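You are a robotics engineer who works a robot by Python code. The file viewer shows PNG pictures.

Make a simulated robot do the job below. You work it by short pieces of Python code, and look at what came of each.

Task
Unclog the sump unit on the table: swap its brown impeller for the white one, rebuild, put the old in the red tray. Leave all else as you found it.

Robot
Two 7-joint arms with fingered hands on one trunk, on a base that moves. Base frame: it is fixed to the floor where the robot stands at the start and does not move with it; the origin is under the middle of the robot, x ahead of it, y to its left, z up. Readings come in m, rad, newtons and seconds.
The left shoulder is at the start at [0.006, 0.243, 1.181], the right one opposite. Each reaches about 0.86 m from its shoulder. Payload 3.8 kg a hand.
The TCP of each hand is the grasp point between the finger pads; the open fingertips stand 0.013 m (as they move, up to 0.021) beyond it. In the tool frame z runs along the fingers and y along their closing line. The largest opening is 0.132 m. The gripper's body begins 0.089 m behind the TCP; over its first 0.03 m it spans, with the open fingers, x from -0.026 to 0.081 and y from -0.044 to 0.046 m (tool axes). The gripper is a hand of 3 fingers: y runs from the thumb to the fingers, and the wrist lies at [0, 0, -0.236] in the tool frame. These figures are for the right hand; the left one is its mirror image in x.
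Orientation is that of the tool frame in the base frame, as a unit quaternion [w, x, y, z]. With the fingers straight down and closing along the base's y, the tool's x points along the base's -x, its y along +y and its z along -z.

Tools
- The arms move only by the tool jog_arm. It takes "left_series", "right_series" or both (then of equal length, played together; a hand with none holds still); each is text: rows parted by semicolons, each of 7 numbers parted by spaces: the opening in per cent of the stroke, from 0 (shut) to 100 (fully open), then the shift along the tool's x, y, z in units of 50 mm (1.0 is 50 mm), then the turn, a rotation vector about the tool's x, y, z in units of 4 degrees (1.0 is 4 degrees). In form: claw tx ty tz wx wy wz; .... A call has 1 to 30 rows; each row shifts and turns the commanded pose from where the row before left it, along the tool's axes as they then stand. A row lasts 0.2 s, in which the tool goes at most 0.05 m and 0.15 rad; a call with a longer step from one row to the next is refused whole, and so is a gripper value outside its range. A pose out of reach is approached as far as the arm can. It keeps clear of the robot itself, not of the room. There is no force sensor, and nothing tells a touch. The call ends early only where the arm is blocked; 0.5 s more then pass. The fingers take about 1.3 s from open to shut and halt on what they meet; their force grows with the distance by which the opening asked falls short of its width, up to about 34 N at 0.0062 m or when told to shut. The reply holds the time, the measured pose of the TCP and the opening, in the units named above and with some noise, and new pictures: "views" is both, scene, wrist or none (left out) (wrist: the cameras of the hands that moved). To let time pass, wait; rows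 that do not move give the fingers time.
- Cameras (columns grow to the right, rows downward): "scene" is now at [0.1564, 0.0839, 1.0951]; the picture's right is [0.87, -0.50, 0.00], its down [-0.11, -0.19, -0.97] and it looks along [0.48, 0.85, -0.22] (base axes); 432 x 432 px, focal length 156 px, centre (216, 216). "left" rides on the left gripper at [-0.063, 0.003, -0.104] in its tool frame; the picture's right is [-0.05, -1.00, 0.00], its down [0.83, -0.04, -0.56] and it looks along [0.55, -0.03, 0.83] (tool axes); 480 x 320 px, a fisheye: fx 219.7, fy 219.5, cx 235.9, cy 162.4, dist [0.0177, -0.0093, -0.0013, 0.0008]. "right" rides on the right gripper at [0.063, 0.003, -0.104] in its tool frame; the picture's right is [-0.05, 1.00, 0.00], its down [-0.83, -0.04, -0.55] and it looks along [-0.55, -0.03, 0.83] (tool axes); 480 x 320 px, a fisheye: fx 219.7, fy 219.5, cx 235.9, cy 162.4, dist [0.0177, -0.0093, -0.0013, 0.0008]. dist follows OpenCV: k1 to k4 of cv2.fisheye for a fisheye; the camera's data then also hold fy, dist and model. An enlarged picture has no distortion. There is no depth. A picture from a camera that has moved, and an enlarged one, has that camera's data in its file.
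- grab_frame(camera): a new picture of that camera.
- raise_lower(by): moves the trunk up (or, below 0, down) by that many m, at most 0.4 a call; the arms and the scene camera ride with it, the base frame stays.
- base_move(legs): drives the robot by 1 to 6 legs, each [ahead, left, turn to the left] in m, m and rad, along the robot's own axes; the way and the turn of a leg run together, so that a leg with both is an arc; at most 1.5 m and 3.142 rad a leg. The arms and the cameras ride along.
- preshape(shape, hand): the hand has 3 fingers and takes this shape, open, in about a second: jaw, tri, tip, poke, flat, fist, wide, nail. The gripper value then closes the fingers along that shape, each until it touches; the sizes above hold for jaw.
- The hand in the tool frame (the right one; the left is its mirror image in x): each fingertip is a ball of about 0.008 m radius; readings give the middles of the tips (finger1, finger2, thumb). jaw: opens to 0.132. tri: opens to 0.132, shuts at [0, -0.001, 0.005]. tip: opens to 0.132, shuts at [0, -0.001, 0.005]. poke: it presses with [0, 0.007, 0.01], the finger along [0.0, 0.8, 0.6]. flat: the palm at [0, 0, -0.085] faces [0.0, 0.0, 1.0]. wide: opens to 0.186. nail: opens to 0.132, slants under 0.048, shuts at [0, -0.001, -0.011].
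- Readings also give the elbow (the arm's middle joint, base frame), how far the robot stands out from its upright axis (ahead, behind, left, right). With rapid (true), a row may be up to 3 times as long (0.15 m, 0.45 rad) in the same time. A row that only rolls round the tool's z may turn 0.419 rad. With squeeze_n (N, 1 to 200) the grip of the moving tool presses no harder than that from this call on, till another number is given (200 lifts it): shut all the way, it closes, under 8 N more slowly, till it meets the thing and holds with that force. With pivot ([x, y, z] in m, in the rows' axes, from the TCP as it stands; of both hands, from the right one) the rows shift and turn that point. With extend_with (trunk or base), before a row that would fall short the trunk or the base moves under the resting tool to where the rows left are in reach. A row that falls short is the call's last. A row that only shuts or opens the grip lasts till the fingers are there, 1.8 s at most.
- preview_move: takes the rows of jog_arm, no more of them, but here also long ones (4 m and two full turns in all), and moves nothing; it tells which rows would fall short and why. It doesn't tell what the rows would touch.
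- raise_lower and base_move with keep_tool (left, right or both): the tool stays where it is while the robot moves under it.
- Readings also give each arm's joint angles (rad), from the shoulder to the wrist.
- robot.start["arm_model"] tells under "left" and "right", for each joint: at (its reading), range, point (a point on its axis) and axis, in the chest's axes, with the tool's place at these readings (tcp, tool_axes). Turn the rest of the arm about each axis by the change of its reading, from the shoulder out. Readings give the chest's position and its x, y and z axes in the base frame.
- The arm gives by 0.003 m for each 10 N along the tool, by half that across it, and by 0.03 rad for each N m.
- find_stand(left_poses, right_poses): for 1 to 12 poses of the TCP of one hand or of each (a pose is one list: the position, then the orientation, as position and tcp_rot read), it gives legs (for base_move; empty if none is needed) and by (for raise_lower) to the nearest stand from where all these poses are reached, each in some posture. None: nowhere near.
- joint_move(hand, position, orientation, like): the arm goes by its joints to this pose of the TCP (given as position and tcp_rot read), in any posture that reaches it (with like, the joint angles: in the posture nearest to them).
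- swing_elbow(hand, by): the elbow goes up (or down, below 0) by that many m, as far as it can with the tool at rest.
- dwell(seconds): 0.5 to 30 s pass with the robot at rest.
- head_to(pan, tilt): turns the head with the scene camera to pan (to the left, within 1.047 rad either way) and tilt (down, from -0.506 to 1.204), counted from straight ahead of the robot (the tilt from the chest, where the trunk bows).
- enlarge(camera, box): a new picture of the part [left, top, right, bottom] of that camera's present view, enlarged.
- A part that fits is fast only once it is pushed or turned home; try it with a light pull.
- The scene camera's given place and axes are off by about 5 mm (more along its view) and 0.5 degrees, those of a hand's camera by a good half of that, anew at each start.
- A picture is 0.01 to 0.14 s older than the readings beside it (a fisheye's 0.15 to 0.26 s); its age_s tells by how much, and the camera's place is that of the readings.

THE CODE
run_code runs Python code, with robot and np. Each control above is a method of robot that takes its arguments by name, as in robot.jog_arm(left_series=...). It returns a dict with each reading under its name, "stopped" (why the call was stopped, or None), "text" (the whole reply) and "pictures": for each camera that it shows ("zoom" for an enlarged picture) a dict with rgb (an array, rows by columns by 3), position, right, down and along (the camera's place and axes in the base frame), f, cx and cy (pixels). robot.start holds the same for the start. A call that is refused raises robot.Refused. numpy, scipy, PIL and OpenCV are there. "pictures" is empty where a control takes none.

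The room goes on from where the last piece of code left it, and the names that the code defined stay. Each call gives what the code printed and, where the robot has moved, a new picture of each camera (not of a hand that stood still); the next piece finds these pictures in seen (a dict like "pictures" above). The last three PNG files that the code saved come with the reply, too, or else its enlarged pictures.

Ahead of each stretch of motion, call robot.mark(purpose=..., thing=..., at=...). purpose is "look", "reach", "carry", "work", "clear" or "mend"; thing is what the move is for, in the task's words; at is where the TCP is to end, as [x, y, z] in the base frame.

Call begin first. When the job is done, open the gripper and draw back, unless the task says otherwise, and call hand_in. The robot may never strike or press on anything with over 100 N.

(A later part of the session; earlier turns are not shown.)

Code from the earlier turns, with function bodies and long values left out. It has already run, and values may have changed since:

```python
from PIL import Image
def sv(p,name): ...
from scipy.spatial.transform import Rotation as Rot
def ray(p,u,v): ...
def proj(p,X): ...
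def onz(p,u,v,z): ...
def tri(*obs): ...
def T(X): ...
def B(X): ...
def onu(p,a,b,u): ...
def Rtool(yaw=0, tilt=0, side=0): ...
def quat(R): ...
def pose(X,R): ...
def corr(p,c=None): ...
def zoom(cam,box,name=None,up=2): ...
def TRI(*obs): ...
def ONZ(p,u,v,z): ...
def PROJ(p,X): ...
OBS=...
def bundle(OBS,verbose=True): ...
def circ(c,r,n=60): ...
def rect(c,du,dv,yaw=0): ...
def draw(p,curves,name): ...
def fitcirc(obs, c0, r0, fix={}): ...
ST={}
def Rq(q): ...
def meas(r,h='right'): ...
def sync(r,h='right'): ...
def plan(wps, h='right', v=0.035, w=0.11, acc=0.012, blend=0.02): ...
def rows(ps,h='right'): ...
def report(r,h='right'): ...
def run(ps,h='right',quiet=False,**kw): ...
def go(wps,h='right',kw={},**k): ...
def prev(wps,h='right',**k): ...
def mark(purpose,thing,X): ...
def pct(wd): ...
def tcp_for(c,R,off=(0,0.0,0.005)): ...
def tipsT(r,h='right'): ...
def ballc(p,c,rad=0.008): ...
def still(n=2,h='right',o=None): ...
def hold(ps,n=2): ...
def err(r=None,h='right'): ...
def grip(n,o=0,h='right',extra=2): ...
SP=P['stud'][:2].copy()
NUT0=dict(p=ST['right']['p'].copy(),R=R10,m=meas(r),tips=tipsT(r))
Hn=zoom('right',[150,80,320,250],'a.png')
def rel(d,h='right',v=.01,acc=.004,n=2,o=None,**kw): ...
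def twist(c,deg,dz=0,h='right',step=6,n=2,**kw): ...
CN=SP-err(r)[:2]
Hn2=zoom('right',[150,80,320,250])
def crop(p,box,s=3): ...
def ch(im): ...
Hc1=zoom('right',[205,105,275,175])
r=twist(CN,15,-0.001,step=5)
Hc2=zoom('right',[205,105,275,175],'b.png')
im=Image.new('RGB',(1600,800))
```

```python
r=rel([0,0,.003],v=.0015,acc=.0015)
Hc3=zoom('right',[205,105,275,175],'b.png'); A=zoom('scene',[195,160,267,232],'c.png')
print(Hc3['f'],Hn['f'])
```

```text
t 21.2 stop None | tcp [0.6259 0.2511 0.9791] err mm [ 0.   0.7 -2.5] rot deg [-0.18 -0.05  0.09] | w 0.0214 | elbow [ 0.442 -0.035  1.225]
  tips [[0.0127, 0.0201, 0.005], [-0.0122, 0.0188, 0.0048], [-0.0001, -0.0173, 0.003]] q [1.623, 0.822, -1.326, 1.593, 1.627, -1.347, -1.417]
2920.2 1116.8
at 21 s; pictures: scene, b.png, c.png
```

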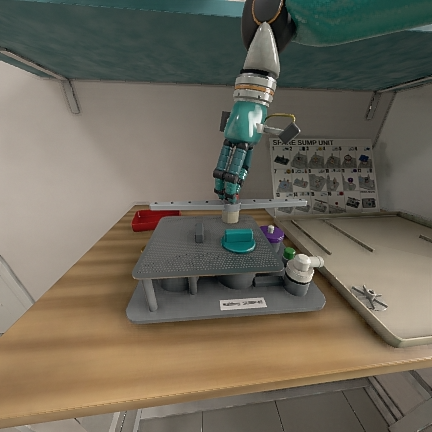

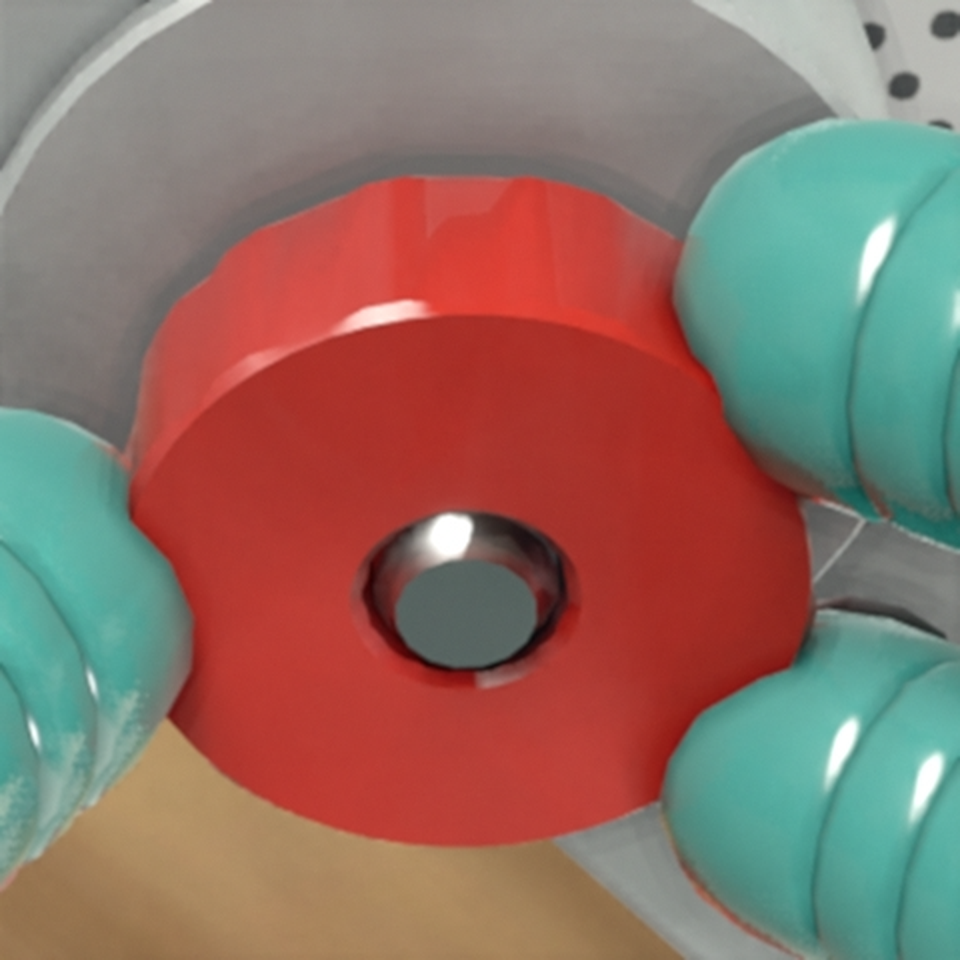

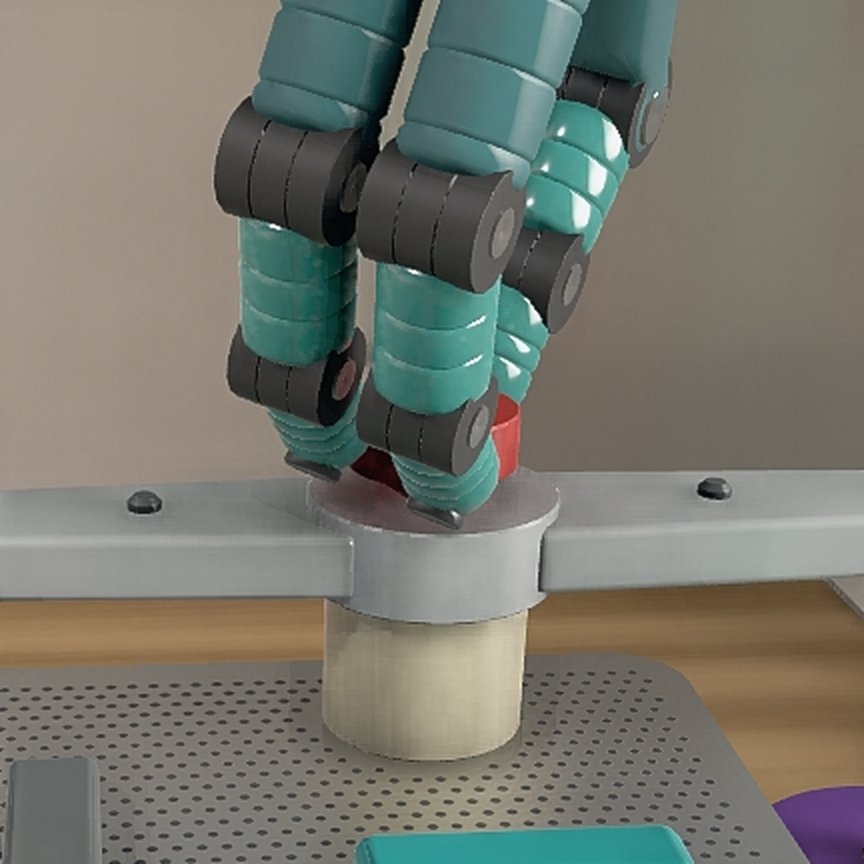

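```python
OBS['stud']+=[(Hn,502,413),(Hn2,503,397),(Hc2,466,622)]
OBS['R1']+=[(Hn,80,333),(Hn2,106,53)]
Hw=zoom('right',[110,0,380,250],'a.png')
P=bundle(OBS)
```

```text
{'scene': array([ 0.001 ,  0.0006, -0.0007,  0.0021,  0.0095,  0.0005]), 'left': array([ 0.0002, -0.0018, -0.0036,  0.0016, -0.0007,  0.0005]), 'right': array([-0.0002, -0.0002, -0.0003,  0.0011,  0.0004,  0.0042])}
stud [0.6245 0.251  0.9773] [(-2, 0), (-1, 0), (-2, 1), (0, 2), (1, 1), (3, -2), (-5, 1), (-4, 3), (5, -5)]
L1 [0.6259 0.3009 0.9605] [(0, 0), (0, 0), (0, 0), (0, 1), (-1, 0), (0, 0), (0, 0)]
L2 [0.6269 0.3361 0.9606] [(1, 0), (0, 0), (0, 0), (0, 0)]
L3 [0.6281 0.3714 0.9604] [(0, 0), (0, 0), (0, 0)]
L4 [0.6293 0.4032 0.9605] [(0, 1), (0, -1)]
R1 [0.6229 0.2006 0.9605] [(2, -1), (0, 0), (2, 0), (-1, -1), (2, 0), (1, -1), (0, 0), (0, 1)]
R2 [0.6219 0.1658 0.9604] [(0, 0), (-1, 0), (1, 0)]
green [0.5503 0.1442 0.8839] [(0, 0), (0, 0)]
imp [0.4795 0.0261 0.8406] [(1, 0), (0, 0)]
elbow [0.4976 0.1591 0.9132] [(0, 0), (0, 0)]
labelNR [0.4668 0.22   0.8484] [(0, 1), (0, -1)]
labelNL [0.4687 0.2899 0.8479] [(0, 0), (0, 0)]
labelFR [0.4821 0.2192 0.8491] [(0, 0), (0, 0)]
labelFL [0.4837 0.2899 0.8494] [(0, -1), (0, 1)]
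R3 [0.621  0.1309 0.9602] [(0, 0), (0, 0)]
ppin [0.6114 0.159  0.9035] [(0, 0), (0, 1), (0, -1)]
at 21 s; pictures: a.png
```

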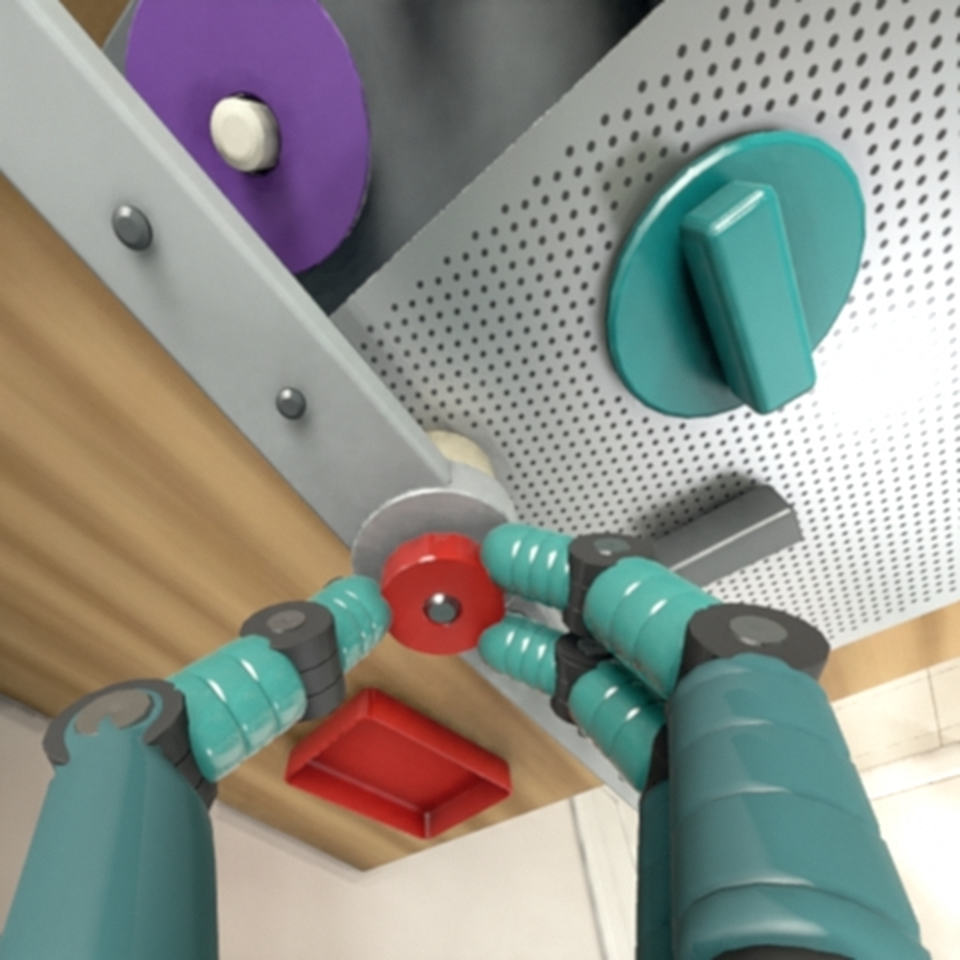

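```python
SP=P['stud'][:2].copy()
def Rv(yaw): return Rtool(yaw)
def cen(c,z,yaw,oy=0.001): return tcp_for([c[0],c[1],z],Rv(yaw),(0,oy,.005))
mark('work','red nut',cen(SP,.9725,-160))
s=ST['right']
run([(s['p']-[0,0,.002],s['R'],pct(.046))]*2,quiet=True)
ps=plan([(cen(SP,.976,0),Rv(0),pct(.046)),(cen(SP,.976,-90),Rv(-90),None),(cen(SP,.9725,-160),Rv(-160),None)],v=.07,w=.28,acc=.025)
print(len(ps)); print(robot.preview_move(right_series=rows(ps))['text'])
r=run(hold(ps,2),rapid=True); print(r['text'].split('\n')[13])
Hb=zoom('right',[150,80,320,250],'a.png'); A=zoom('scene',[150,0,330,260],'b.png')
print(ONZ(Hb,0,0,.97),PROJ(Hb,P['stud']))
```

```text
16
every row is in reach
right fingertips at the last pose, as now bent (base frame): [[0.494, 0.473, 0.973], [0.477, 0.456, 0.973], [0.445, 0.506, 0.974]]
t 25.9 stop None | tcp [0.6237 0.2519 0.9776] err mm [-0.5 -0.1  0.1] rot deg [ 0.12  0.11 -0.25] | w 0.0461 | elbow [0.452 0.008 1.262]
  tips [[0.012, 0.0315, 0.0043], [-0.0116, 0.0313, 0.0052], [0.0002, -0.032, 0.0042]] q [1.796, 0.719, -1.553, 1.436, 1.81, -1.386, 2.278]
right_joint angles: [1.796, 0.719, -1.553, 1.436, 1.81, -1.386, 2.278]
[0.6499 0.3063 0.97  ] [[483.345  404.9173]]
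at 26 s; pictures: scene, right, a.png, b.png
```

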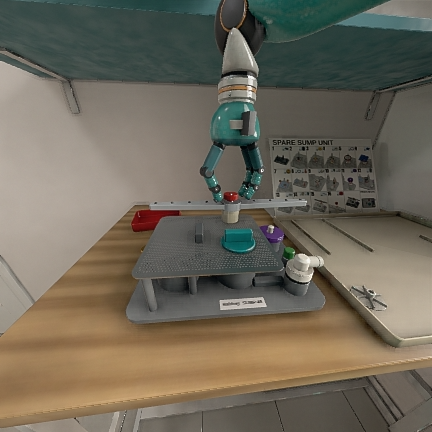

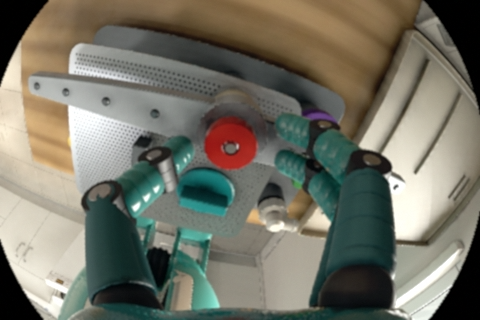

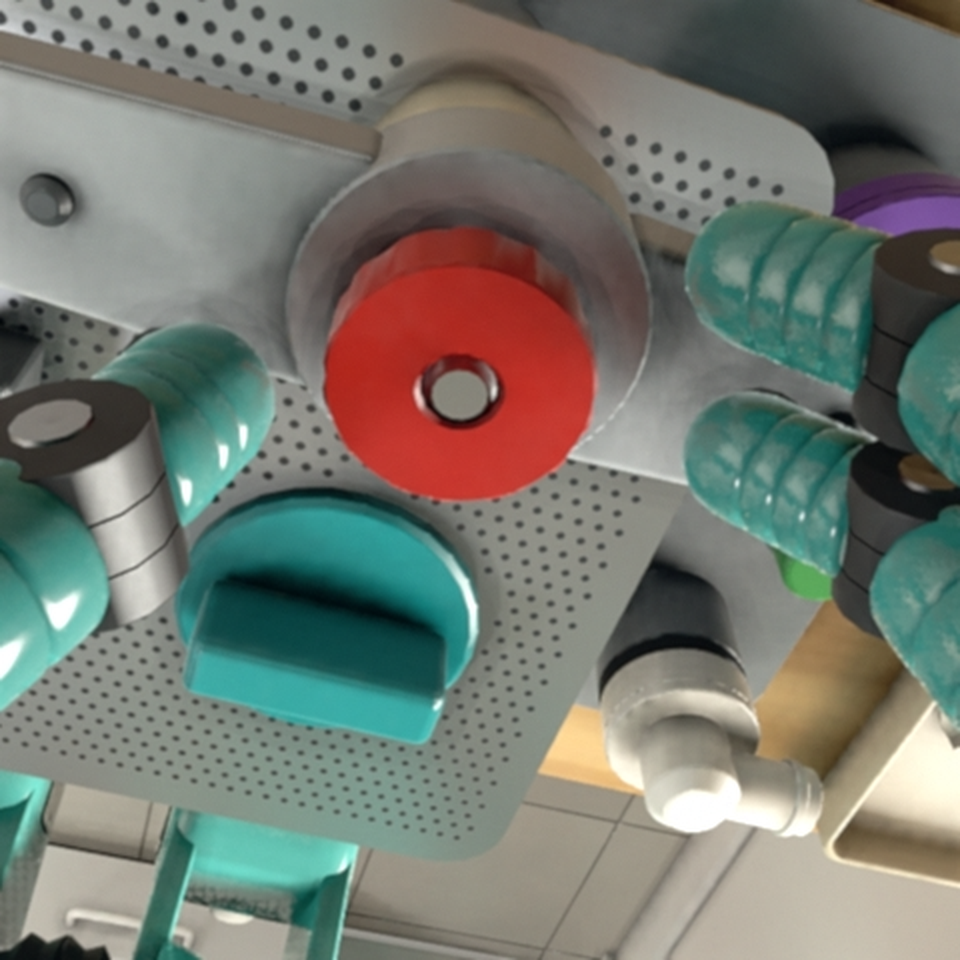

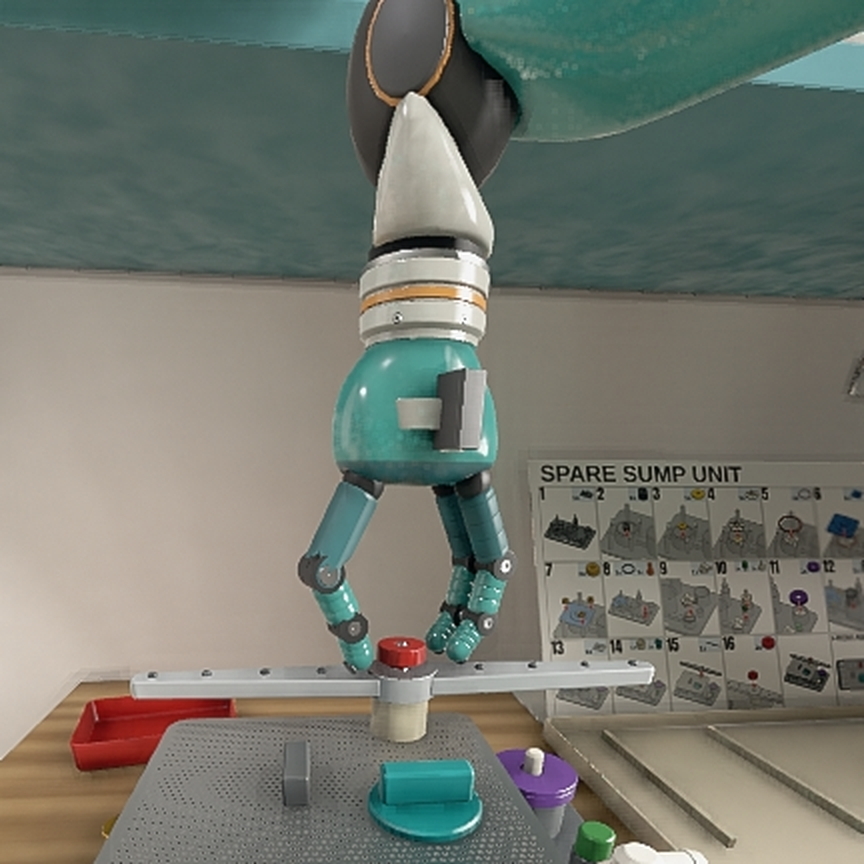

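```python
OBS['stud']+=[(Hb,458,396)]; OBS['L1']+=[(Hb,47,199)]; OBS['elbow']+=[(Hb,695,808)]
OBS['R1']+=[(Hw,290,403)];OBS['R2']+=[(Hw,131,227)];OBS['ppin']+=[(Hw,236,133)];OBS['stud']+=[(Hw,442,611)]
P=bundle(OBS)
tp=tipsT(r); draw(Hb,[ballc(Hb,c,.0075) for c in tp]+[P['stud'][None]],'a.png')
```

```text
{'scene': array([-0.0004, -0.0003, -0.0007, -0.0005,  0.0104,  0.0009]), 'left': array([-0.0013, -0.0027, -0.0028,  0.0023, -0.0018, -0.0002]), 'right': array([0.0008, 0.0005, 0.0001, 0.0024, 0.0009, 0.0033])}
stud [0.6245 0.2524 0.9775] [(-4, 0), (-1, 0), (-3, 1), (0, 1), (0, 0), (6, -6), (-2, -4), (-4, 5), (-1, 4), (3, 1), (0, 0)]
L1 [0.6264 0.3021 0.9605] [(0, 0), (0, 0), (0, 0), (0, 0), (-2, 0), (0, 0), (1, -1), (0, 0)]
L2 [0.6276 0.3372 0.9604] [(1, 0), (0, 0), (0, 0), (0, 0)]
L3 [0.6288 0.3725 0.9602] [(0, 0), (0, 0), (0, 0)]
L4 [0.6301 0.4045 0.9603] [(0, 1), (0, -1)]
R1 [0.6238 0.2015 0.9601] [(3, -1), (0, 0), (1, 1), (-1, -1), (2, 0), (1, -1), (0, -1), (-7, 4), (1, 0)]
R2 [0.6233 0.1659 0.96  ] [(3, -1), (0, 0), (3, 0), (0, 0)]
green [0.5514 0.1459 0.8833] [(-1, 0), (0, 0)]
imp [0.4808 0.0278 0.8394] [(0, 0), (0, 0)]
elbow [0.4988 0.1611 0.9127] [(-1, 0), (-1, 0), (3, 0)]
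labelNR [0.4668 0.2211 0.8486] [(0, 1), (0, -1)]
labelNL [0.4688 0.2911 0.8481] [(0, 0), (0, 0)]
labelFR [0.4821 0.2204 0.8493] [(0, 0), (0, 0)]
labelFL [0.4838 0.2911 0.8496] [(0, 0), (0, 0)]
R3 [0.6213 0.1319 0.9602] [(0, 0), (0, 0)]
ppin [0.6116 0.1601 0.9034] [(0, 0), (-1, 1), (0, -1), (0, 0)]
at 26 s; pictures: a.png
```

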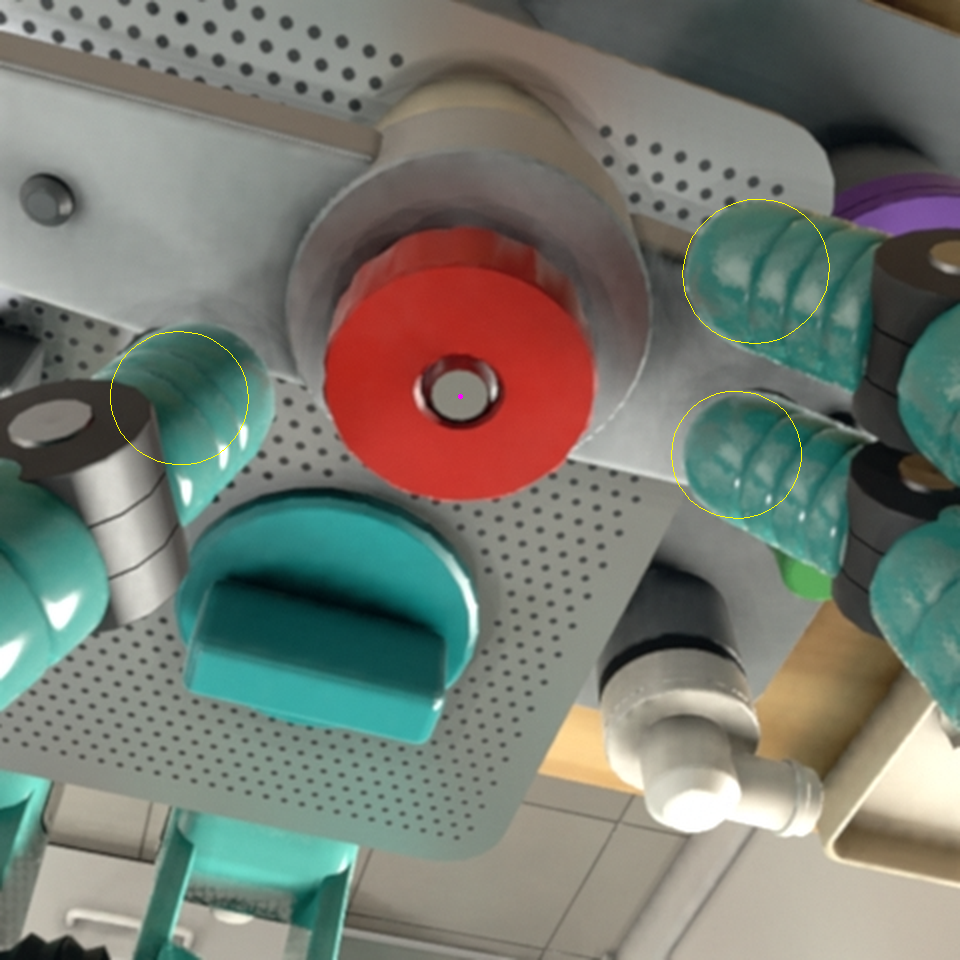

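```python
def camtool(p,m):
    t,R=m; return R.T@(p['position']-B(t)), R.T@p['right'],R.T@p['along'],p['cx'],p['cy'],p['f']
print(camtool(Hn,NUT0['m'])); print(camtool(Hb,meas(r)))
def intool(p,m,u,v,ztool):
    t,R=m; o,d=ray(p,u,v); o=R.T@(o-B(t)); d=R.T@d; return o+d*(ztool-o[2])/d[2]
print(intool(Hn,NUT0['m'],502,413,0.0),intool(Hb,meas(r),458,396,0.0))
print('finger px',intool(Hb,meas(r),757,272,0.005),intool(Hb,meas(r),748,457,0.005),intool(Hb,meas(r),207,392,0.004))
```

```text
(array([ 0.0613,  0.0034, -0.1049]), array([-0.0523,  0.9987,  0.001 ]), array([-0.5549, -0.03  ,  0.8315]), 485.2, 463.2, 1116.8)
(array([ 0.0621,  0.0046, -0.1048]), array([-0.0515,  0.9987, -0.0005]), array([-0.553 , -0.028 ,  0.8327]), 485.2, 463.2, 1116.8)
[-0.0022  0.0018  0.    ] [ 0.0014 -0.0014  0.    ]
finger px [0.012  0.0309 0.005 ] [-0.0115  0.0318  0.005 ] [ 0.0011 -0.0298  0.004 ]
at 26 s; pictures: none, as the robot has not moved
```

```python
SP=P['stud'][:2].copy()
s=ST['right']; p0=s['p']+T(s['R']@np.array([0.0005,-0.0012,0]))
mark('work','red nut',p0)
run([(p0,s['R'],s['o'])],quiet=True)
r=grip(18,extra=1)
G1=zoom('right',[205,105,275,175],'a.png')
def roll(deg,dz=0,h='right',step=14,n=2,**kw):
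    s=ST[h]; N=int(np.ceil(abs(deg)/step))+2; w=np.minimum(1,np.minimum(np.arange(1,N+1),np.arange(N,0,-1))/3); a=np.cumsum(w)/w.sum()
    ps=[(s['p']+[0,0,dz*f],Rot.from_euler('z',deg*f,degrees=True).as_matrix()@s['R'],s['o']) for f in a]
    return run(hold(ps,n),h,rapid=True,**kw)
r=roll(160,0.001)
G2=zoom('right',[205,105,275,175],'b.png'); A=zoom('scene',[195,160,267,232],'c.png')
```

```text
t 28.2 stop None | tcp [0.6227 0.2522 0.9771] err mm [-1.5 -1.1 -0.4] rot deg [0.   0.   0.01] | w 0.0238 | elbow [0.452 0.012 1.263]
  tips [[0.0107, 0.0171, 0.0051], [-0.0123, 0.0164, 0.0053], [0.0003, -0.0218, 0.0026]] q [1.796, 0.716, -1.553, 1.435, 1.81, -1.386, 2.278]
t 31.6 stop None | tcp [0.6253 0.2537 0.979 ] err mm [1.1 0.4 0.5] rot deg [-0.27 -0.18  0.3 ] | w 0.0221 | elbow [0.456 0.008 1.238]
  tips [[0.0107, 0.0171, 0.0051], [-0.0123, 0.0164, 0.0053], [0.0001, -0.0207, 0.0031]] q [1.705, 0.703, -1.405, 1.431, 1.702, -1.484, -0.499]
at 32 s; pictures: scene, right, a.png, b.png, c.png
```

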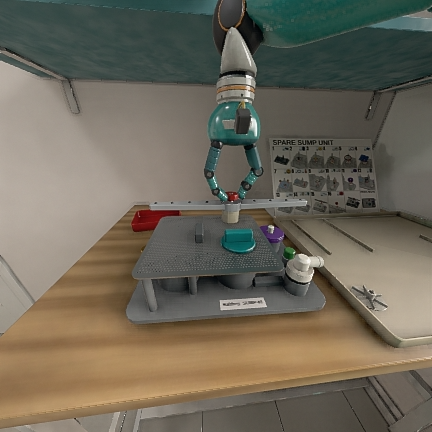

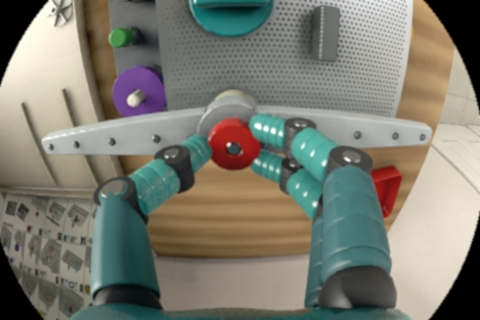

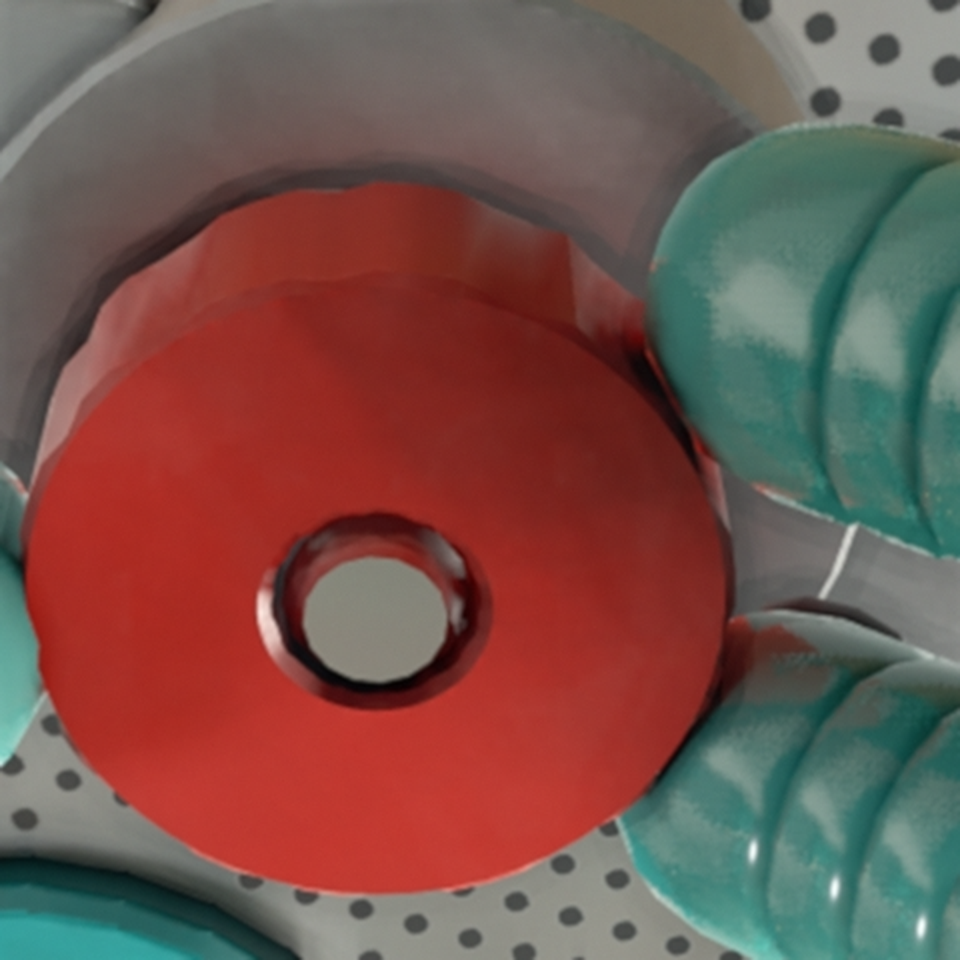

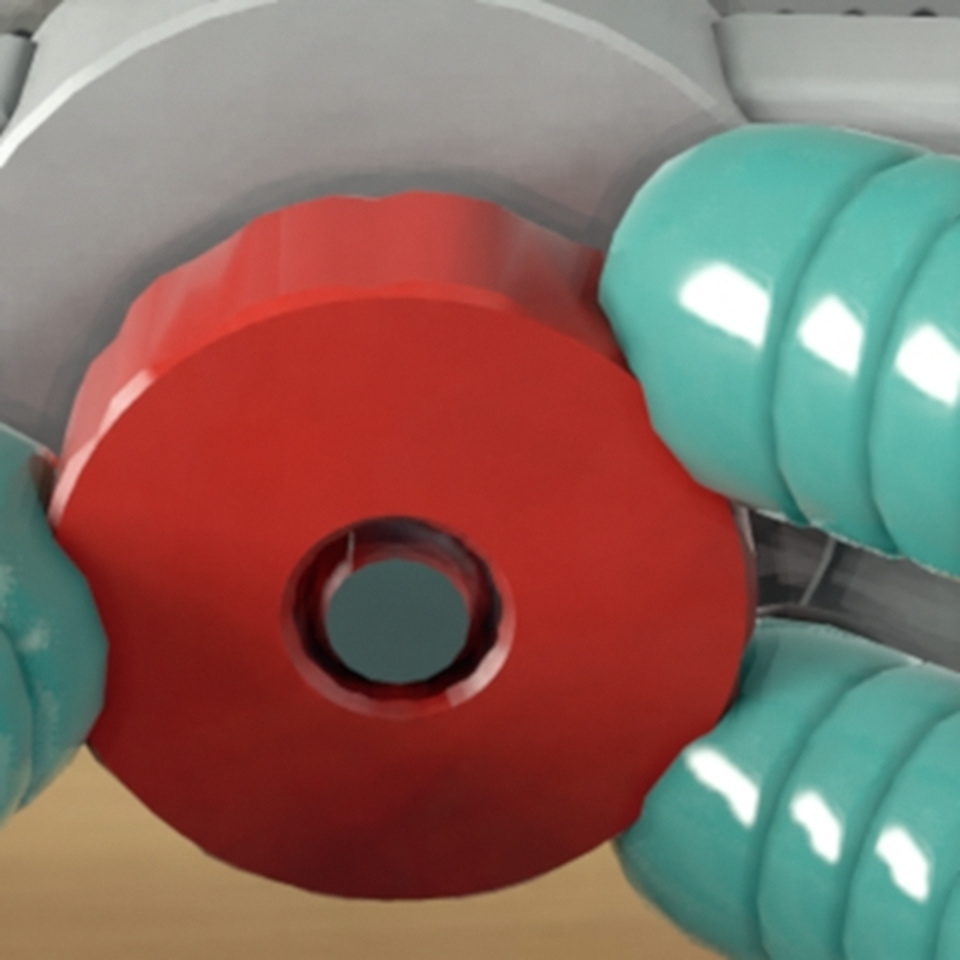

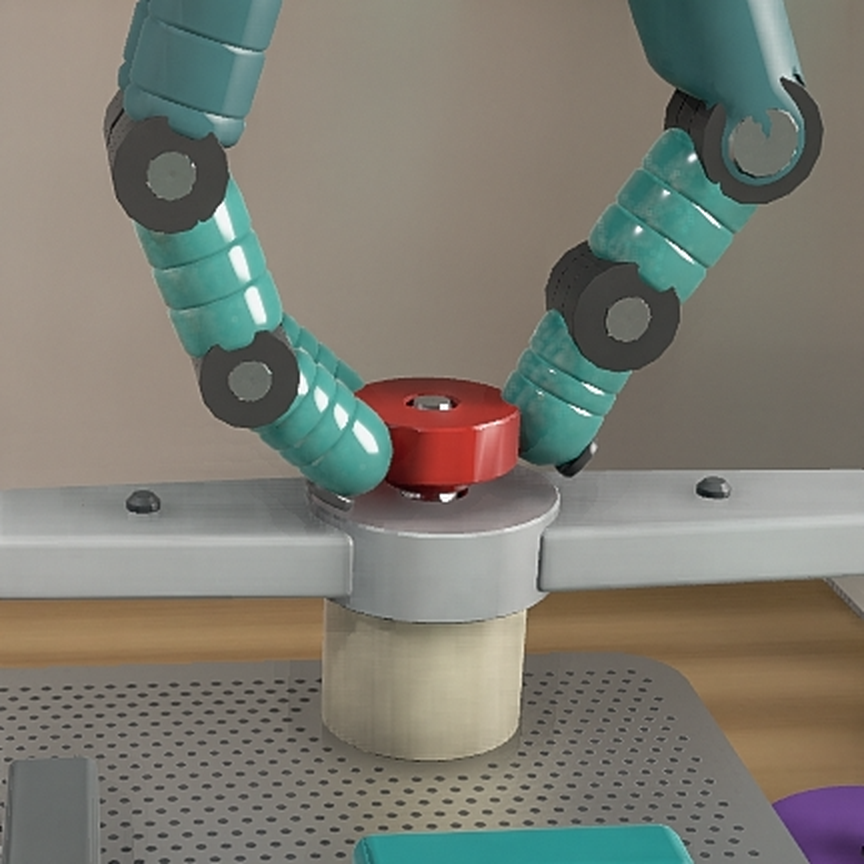

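```python
r=roll(135,0.0008)
G3=zoom('right',[205,105,275,175],'a.png')
r=rel([0,0,.002],v=.001,acc=.001)
G4=zoom('right',[205,105,275,175],'b.png'); A=zoom('scene',[195,160,267,232],'c.png')
```

```text
t 34.6 stop None | tcp [0.6245 0.2526 0.9779] err mm [ 0.3 -0.6 -1.4] rot deg [0.04 0.25 0.19] | w 0.0221 | elbow [0.459 0.004 1.223]
  tips [[0.0116, 0.017, 0.0048], [-0.0123, 0.0164, 0.0053], [0.0001, -0.0207, 0.0031]] q [1.658, 0.698, -1.326, 1.431, 1.658, -1.536, -2.855]
t 35.6 stop None | tcp [0.6245 0.2526 0.9782] err mm [ 0.3 -0.6 -3.1] rot deg [-0.03  0.16  0.08] | w 0.0221 | elbow [0.459 0.004 1.223]
  tips [[0.0116, 0.017, 0.0048], [-0.0119, 0.015, 0.0048], [0.0001, -0.0207, 0.0031]] q [1.658, 0.696, -1.326, 1.429, 1.658, -1.538, -2.852]
at 36 s; pictures: scene, right, a.png, b.png, c.png
```

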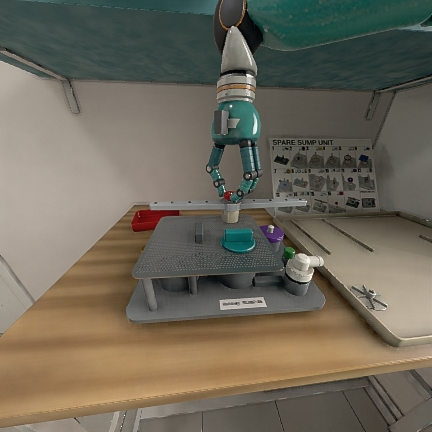

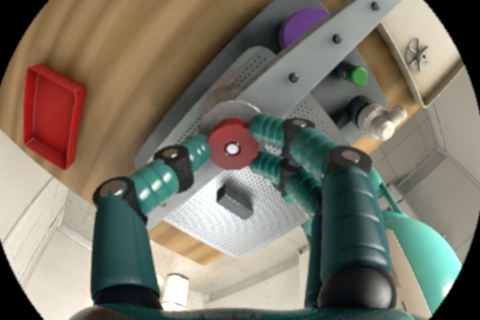

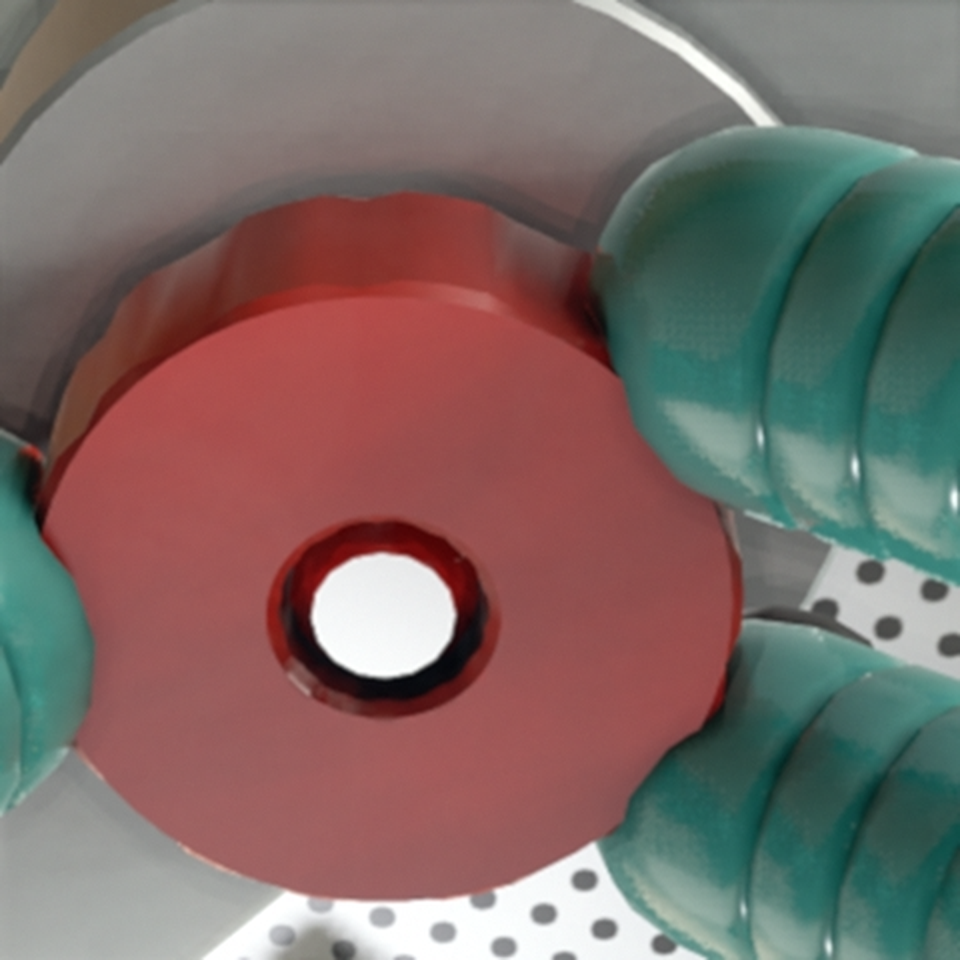

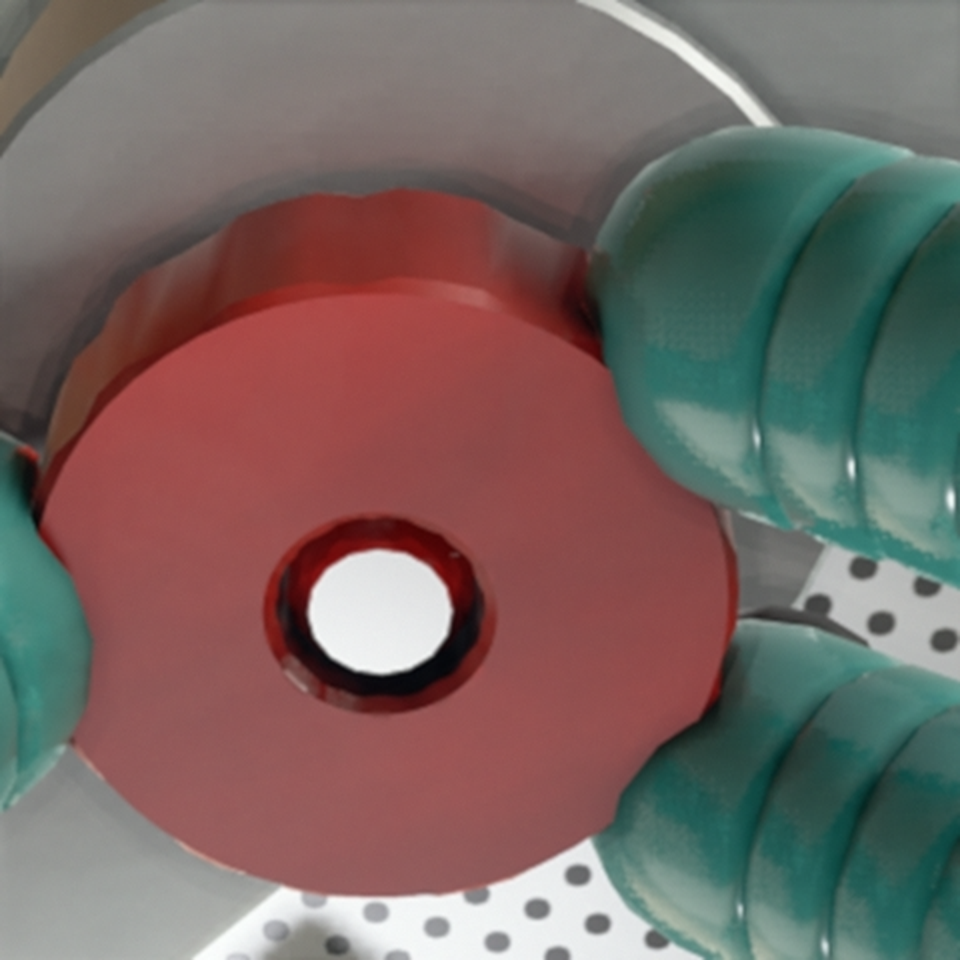

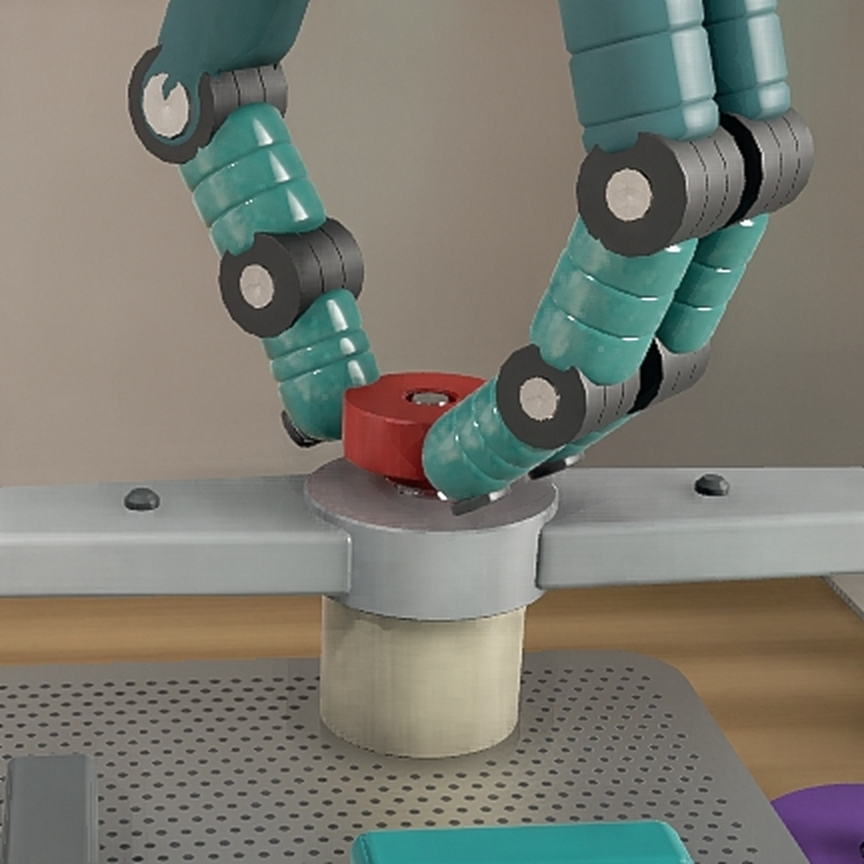

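```python
def yaw_of(R):
    y=T(R[:,1]); return np.degrees(np.arctan2(-y[0],y[1]))
def rollps(s,deg,dz=0,step=20,o=None):
    N=int(np.ceil(abs(deg)/step))+2; w=np.minimum(1,np.minimum(np.arange(1,N+1),np.arange(N,0,-1))/3); a=np.cumsum(w)/w.sum()
    return [(s[0]+[0,0,dz*f],Rot.from_euler('z',deg*f,degrees=True).as_matrix()@s[1],s[2] if o is None else o) for f in a]
def cur(h='right'): s=ST[h]; return (s['p'],s['R'],s['o'])
def regrip(deg,p,openw,sq,h='right'):
    s=cur(h); run([(np.array(p),s[1],s[2]),(np.array(p),s[1],pct(openw))],h,quiet=True)
    run(rollps(cur(h),deg,0,step=23),h,quiet=True)
    return run([(ST[h]['p'],ST[h]['R'],0)]*2,h,quiet=True,squeeze_n=sq)
def stroke(deg,dz,h='right',step=18,n=1):
    return run(hold(rollps(cur(h),deg,dz,step),n),h,rapid=True)
PN=ST['right']['p'].copy(); PN[2]=.9785; PN[:2]=[.6242,.2528]
mark('work','red nut',PN)
r=regrip(-315,PN,.042,18); report(r)
r=stroke(315,.0018)
r=rel([0,0,.0015],v=.001,acc=.001)
G4=zoom('right',[205,105,275,175],'b.png'); A=zoom('scene',[195,160,267,232],'c.png')
```

```text
t 42.7 stop None | tcp [0.6257 0.2509 0.9784] err mm [ 1.5 -1.9 -0.1] rot deg [ 0.11 -0.02  0.05] | w 0.0217 | elbow [0.453 0.012 1.266]
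  tips [[0.0121, 0.0157, 0.0055], [-0.0121, 0.0153, 0.0048], [0.0005, -0.0219, 0.0043]] q [1.812, 0.719, -1.574, 1.436, 1.826, -1.374, 2.621]
t 47.1 stop None | tcp [0.6244 0.2523 0.9802] err mm [ 0.2 -0.5 -0.1] rot deg [-0.06  0.32  0.31] | w 0.0214 | elbow [0.455 0.003 1.224]
  tips [[0.0119, 0.0159, 0.005], [-0.0118, 0.0156, 0.0051], [-0.0004, -0.0213, 0.0039]] q [1.658, 0.696, -1.321, 1.428, 1.656, -1.543, -2.854]
t 48.0 stop None | tcp [0.624  0.252  0.9805] err mm [-0.2 -0.8 -1.3] rot deg [-0.06  0.32  0.31] | w 0.0213 | elbow [0.456 0.002 1.223]
  tips [[0.0119, 0.0159, 0.005], [-0.0118, 0.0156, 0.0051], [-0.0001, -0.0216, 0.0039]] q [1.656, 0.7, -1.321, 1.431, 1.656, -1.543, -2.854]
at 48 s; pictures: scene, b.png, c.png
```

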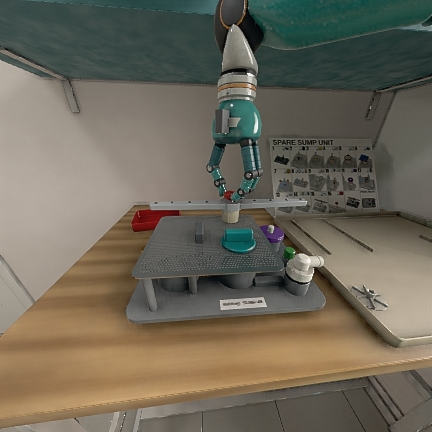

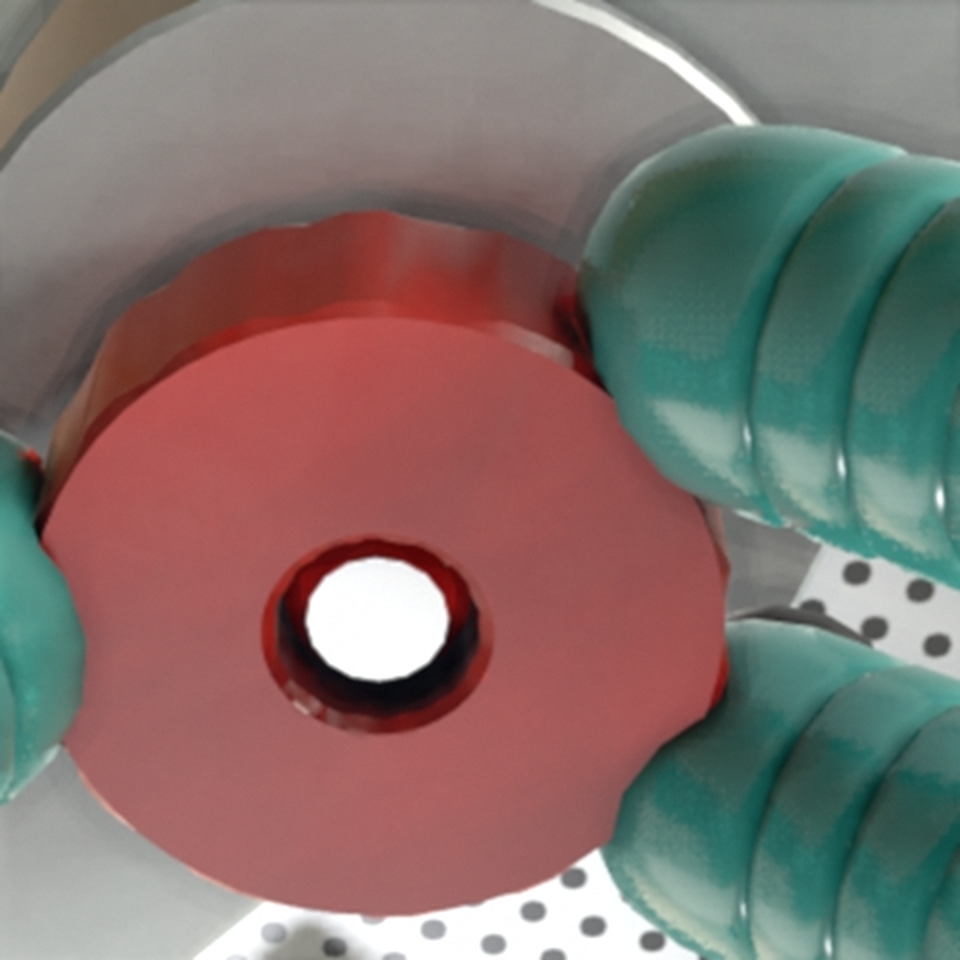

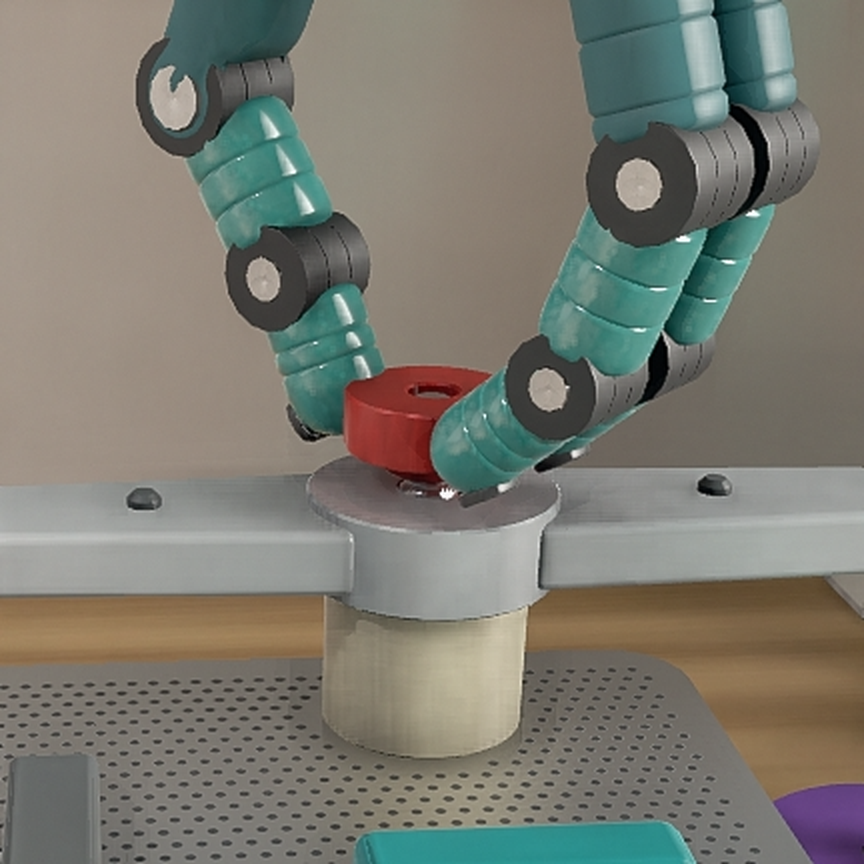

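```python
r=rel([0,0,.0015],v=.0015,acc=.0015)
G4=zoom('right',[205,105,275,175],'b.png')
```

```text
t 48.9 stop None | tcp [0.6231 0.2512 0.9805] err mm [-1.1 -1.6 -2.8] rot deg [-0.06  0.32  0.31] | w 0.0209 | elbow [0.459 0.001 1.221]
  tips [[0.0119, 0.0159, 0.005], [-0.0118, 0.0156, 0.0051], [-0.0001, -0.0216, 0.0039]] q [1.658, 0.698, -1.319, 1.431, 1.658, -1.545, -2.854]
at 49 s; pictures: scene, b.png
```

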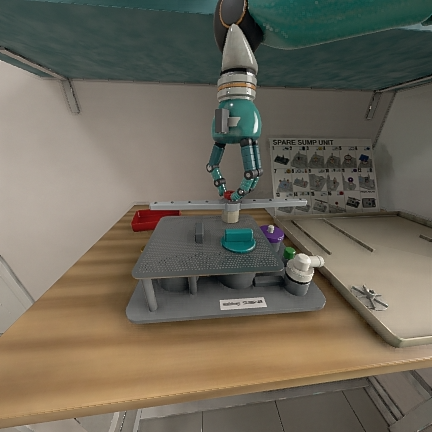

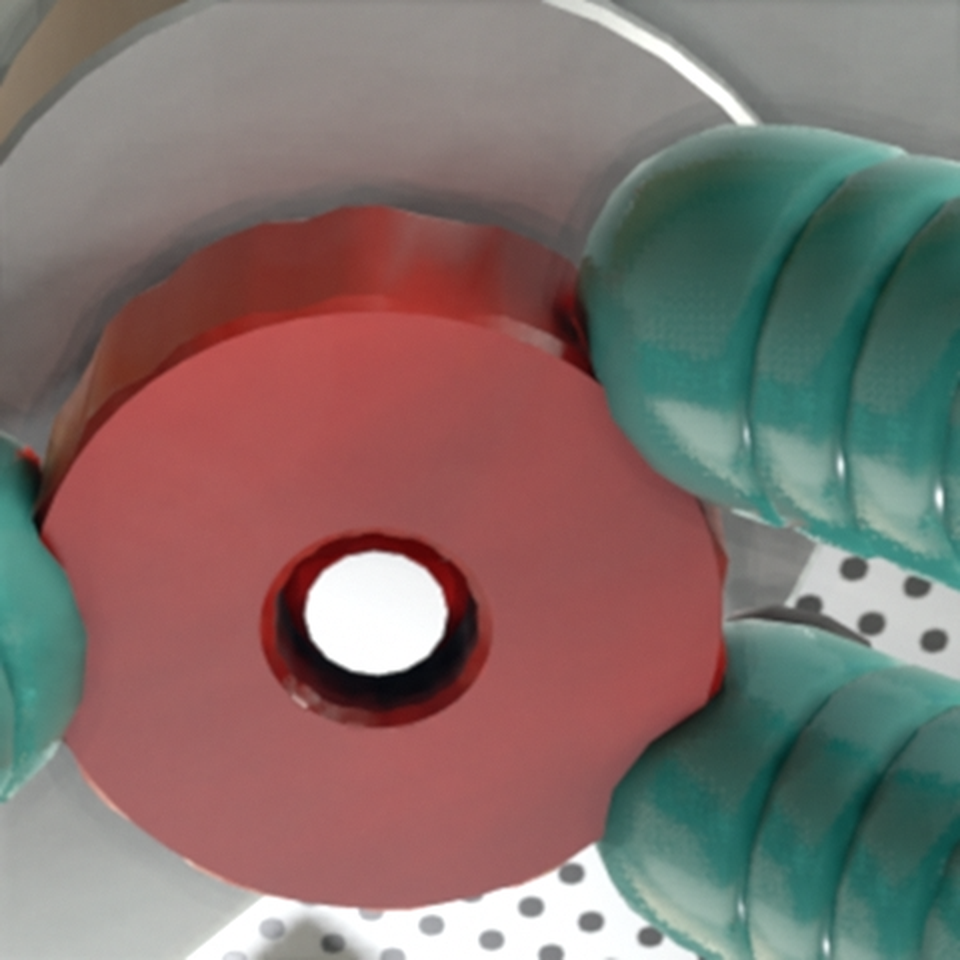

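```python
PN[:2]=[.6240,.2530]; PN[2]=.9797; turned=655
for i in range(2):
    r=regrip(-315,PN,.042,18); report(r)
    r=stroke(315,.0042,n=2); turned+=315
    ez=err(r)[2]; print('turned',turned,'ez',ez)
    G4=zoom('right',[205,105,275,175],'abc'[i]+'.png')
    PN[2]+=.0011
    if ez>-.0013: break
A=zoom('scene',[195,160,267,232],'c.png')
```

```text
t 55.7 stop None | tcp [0.6235 0.2509 0.9794] err mm [-0.5 -2.1 -0.3] rot deg [0.   0.   0.05] | w 0.0216 | elbow [0.454 0.011 1.267]
  tips [[0.0116, 0.0149, 0.0051], [-0.0119, 0.014, 0.0046], [0.0003, -0.0235, 0.0047]] q [1.81, 0.717, -1.574, 1.431, 1.827, -1.379, 2.618]
t 60.2 stop None | tcp [0.6228 0.2529 0.9834] err mm [-1.2 -0.1 -0.5] rot deg [-0.25  0.04  0.19] | w 0.0197 | elbow [0.456 0.003 1.225]
  tips [[0.0116, 0.0149, 0.0051], [-0.0119, 0.014, 0.0046], [0.0003, -0.0235, 0.0047]] q [1.655, 0.698, -1.318, 1.435, 1.651, -1.548, -2.847]
turned 970 ez -0.0004999999999999449
at 60 s; pictures: scene, a.png, c.png
```

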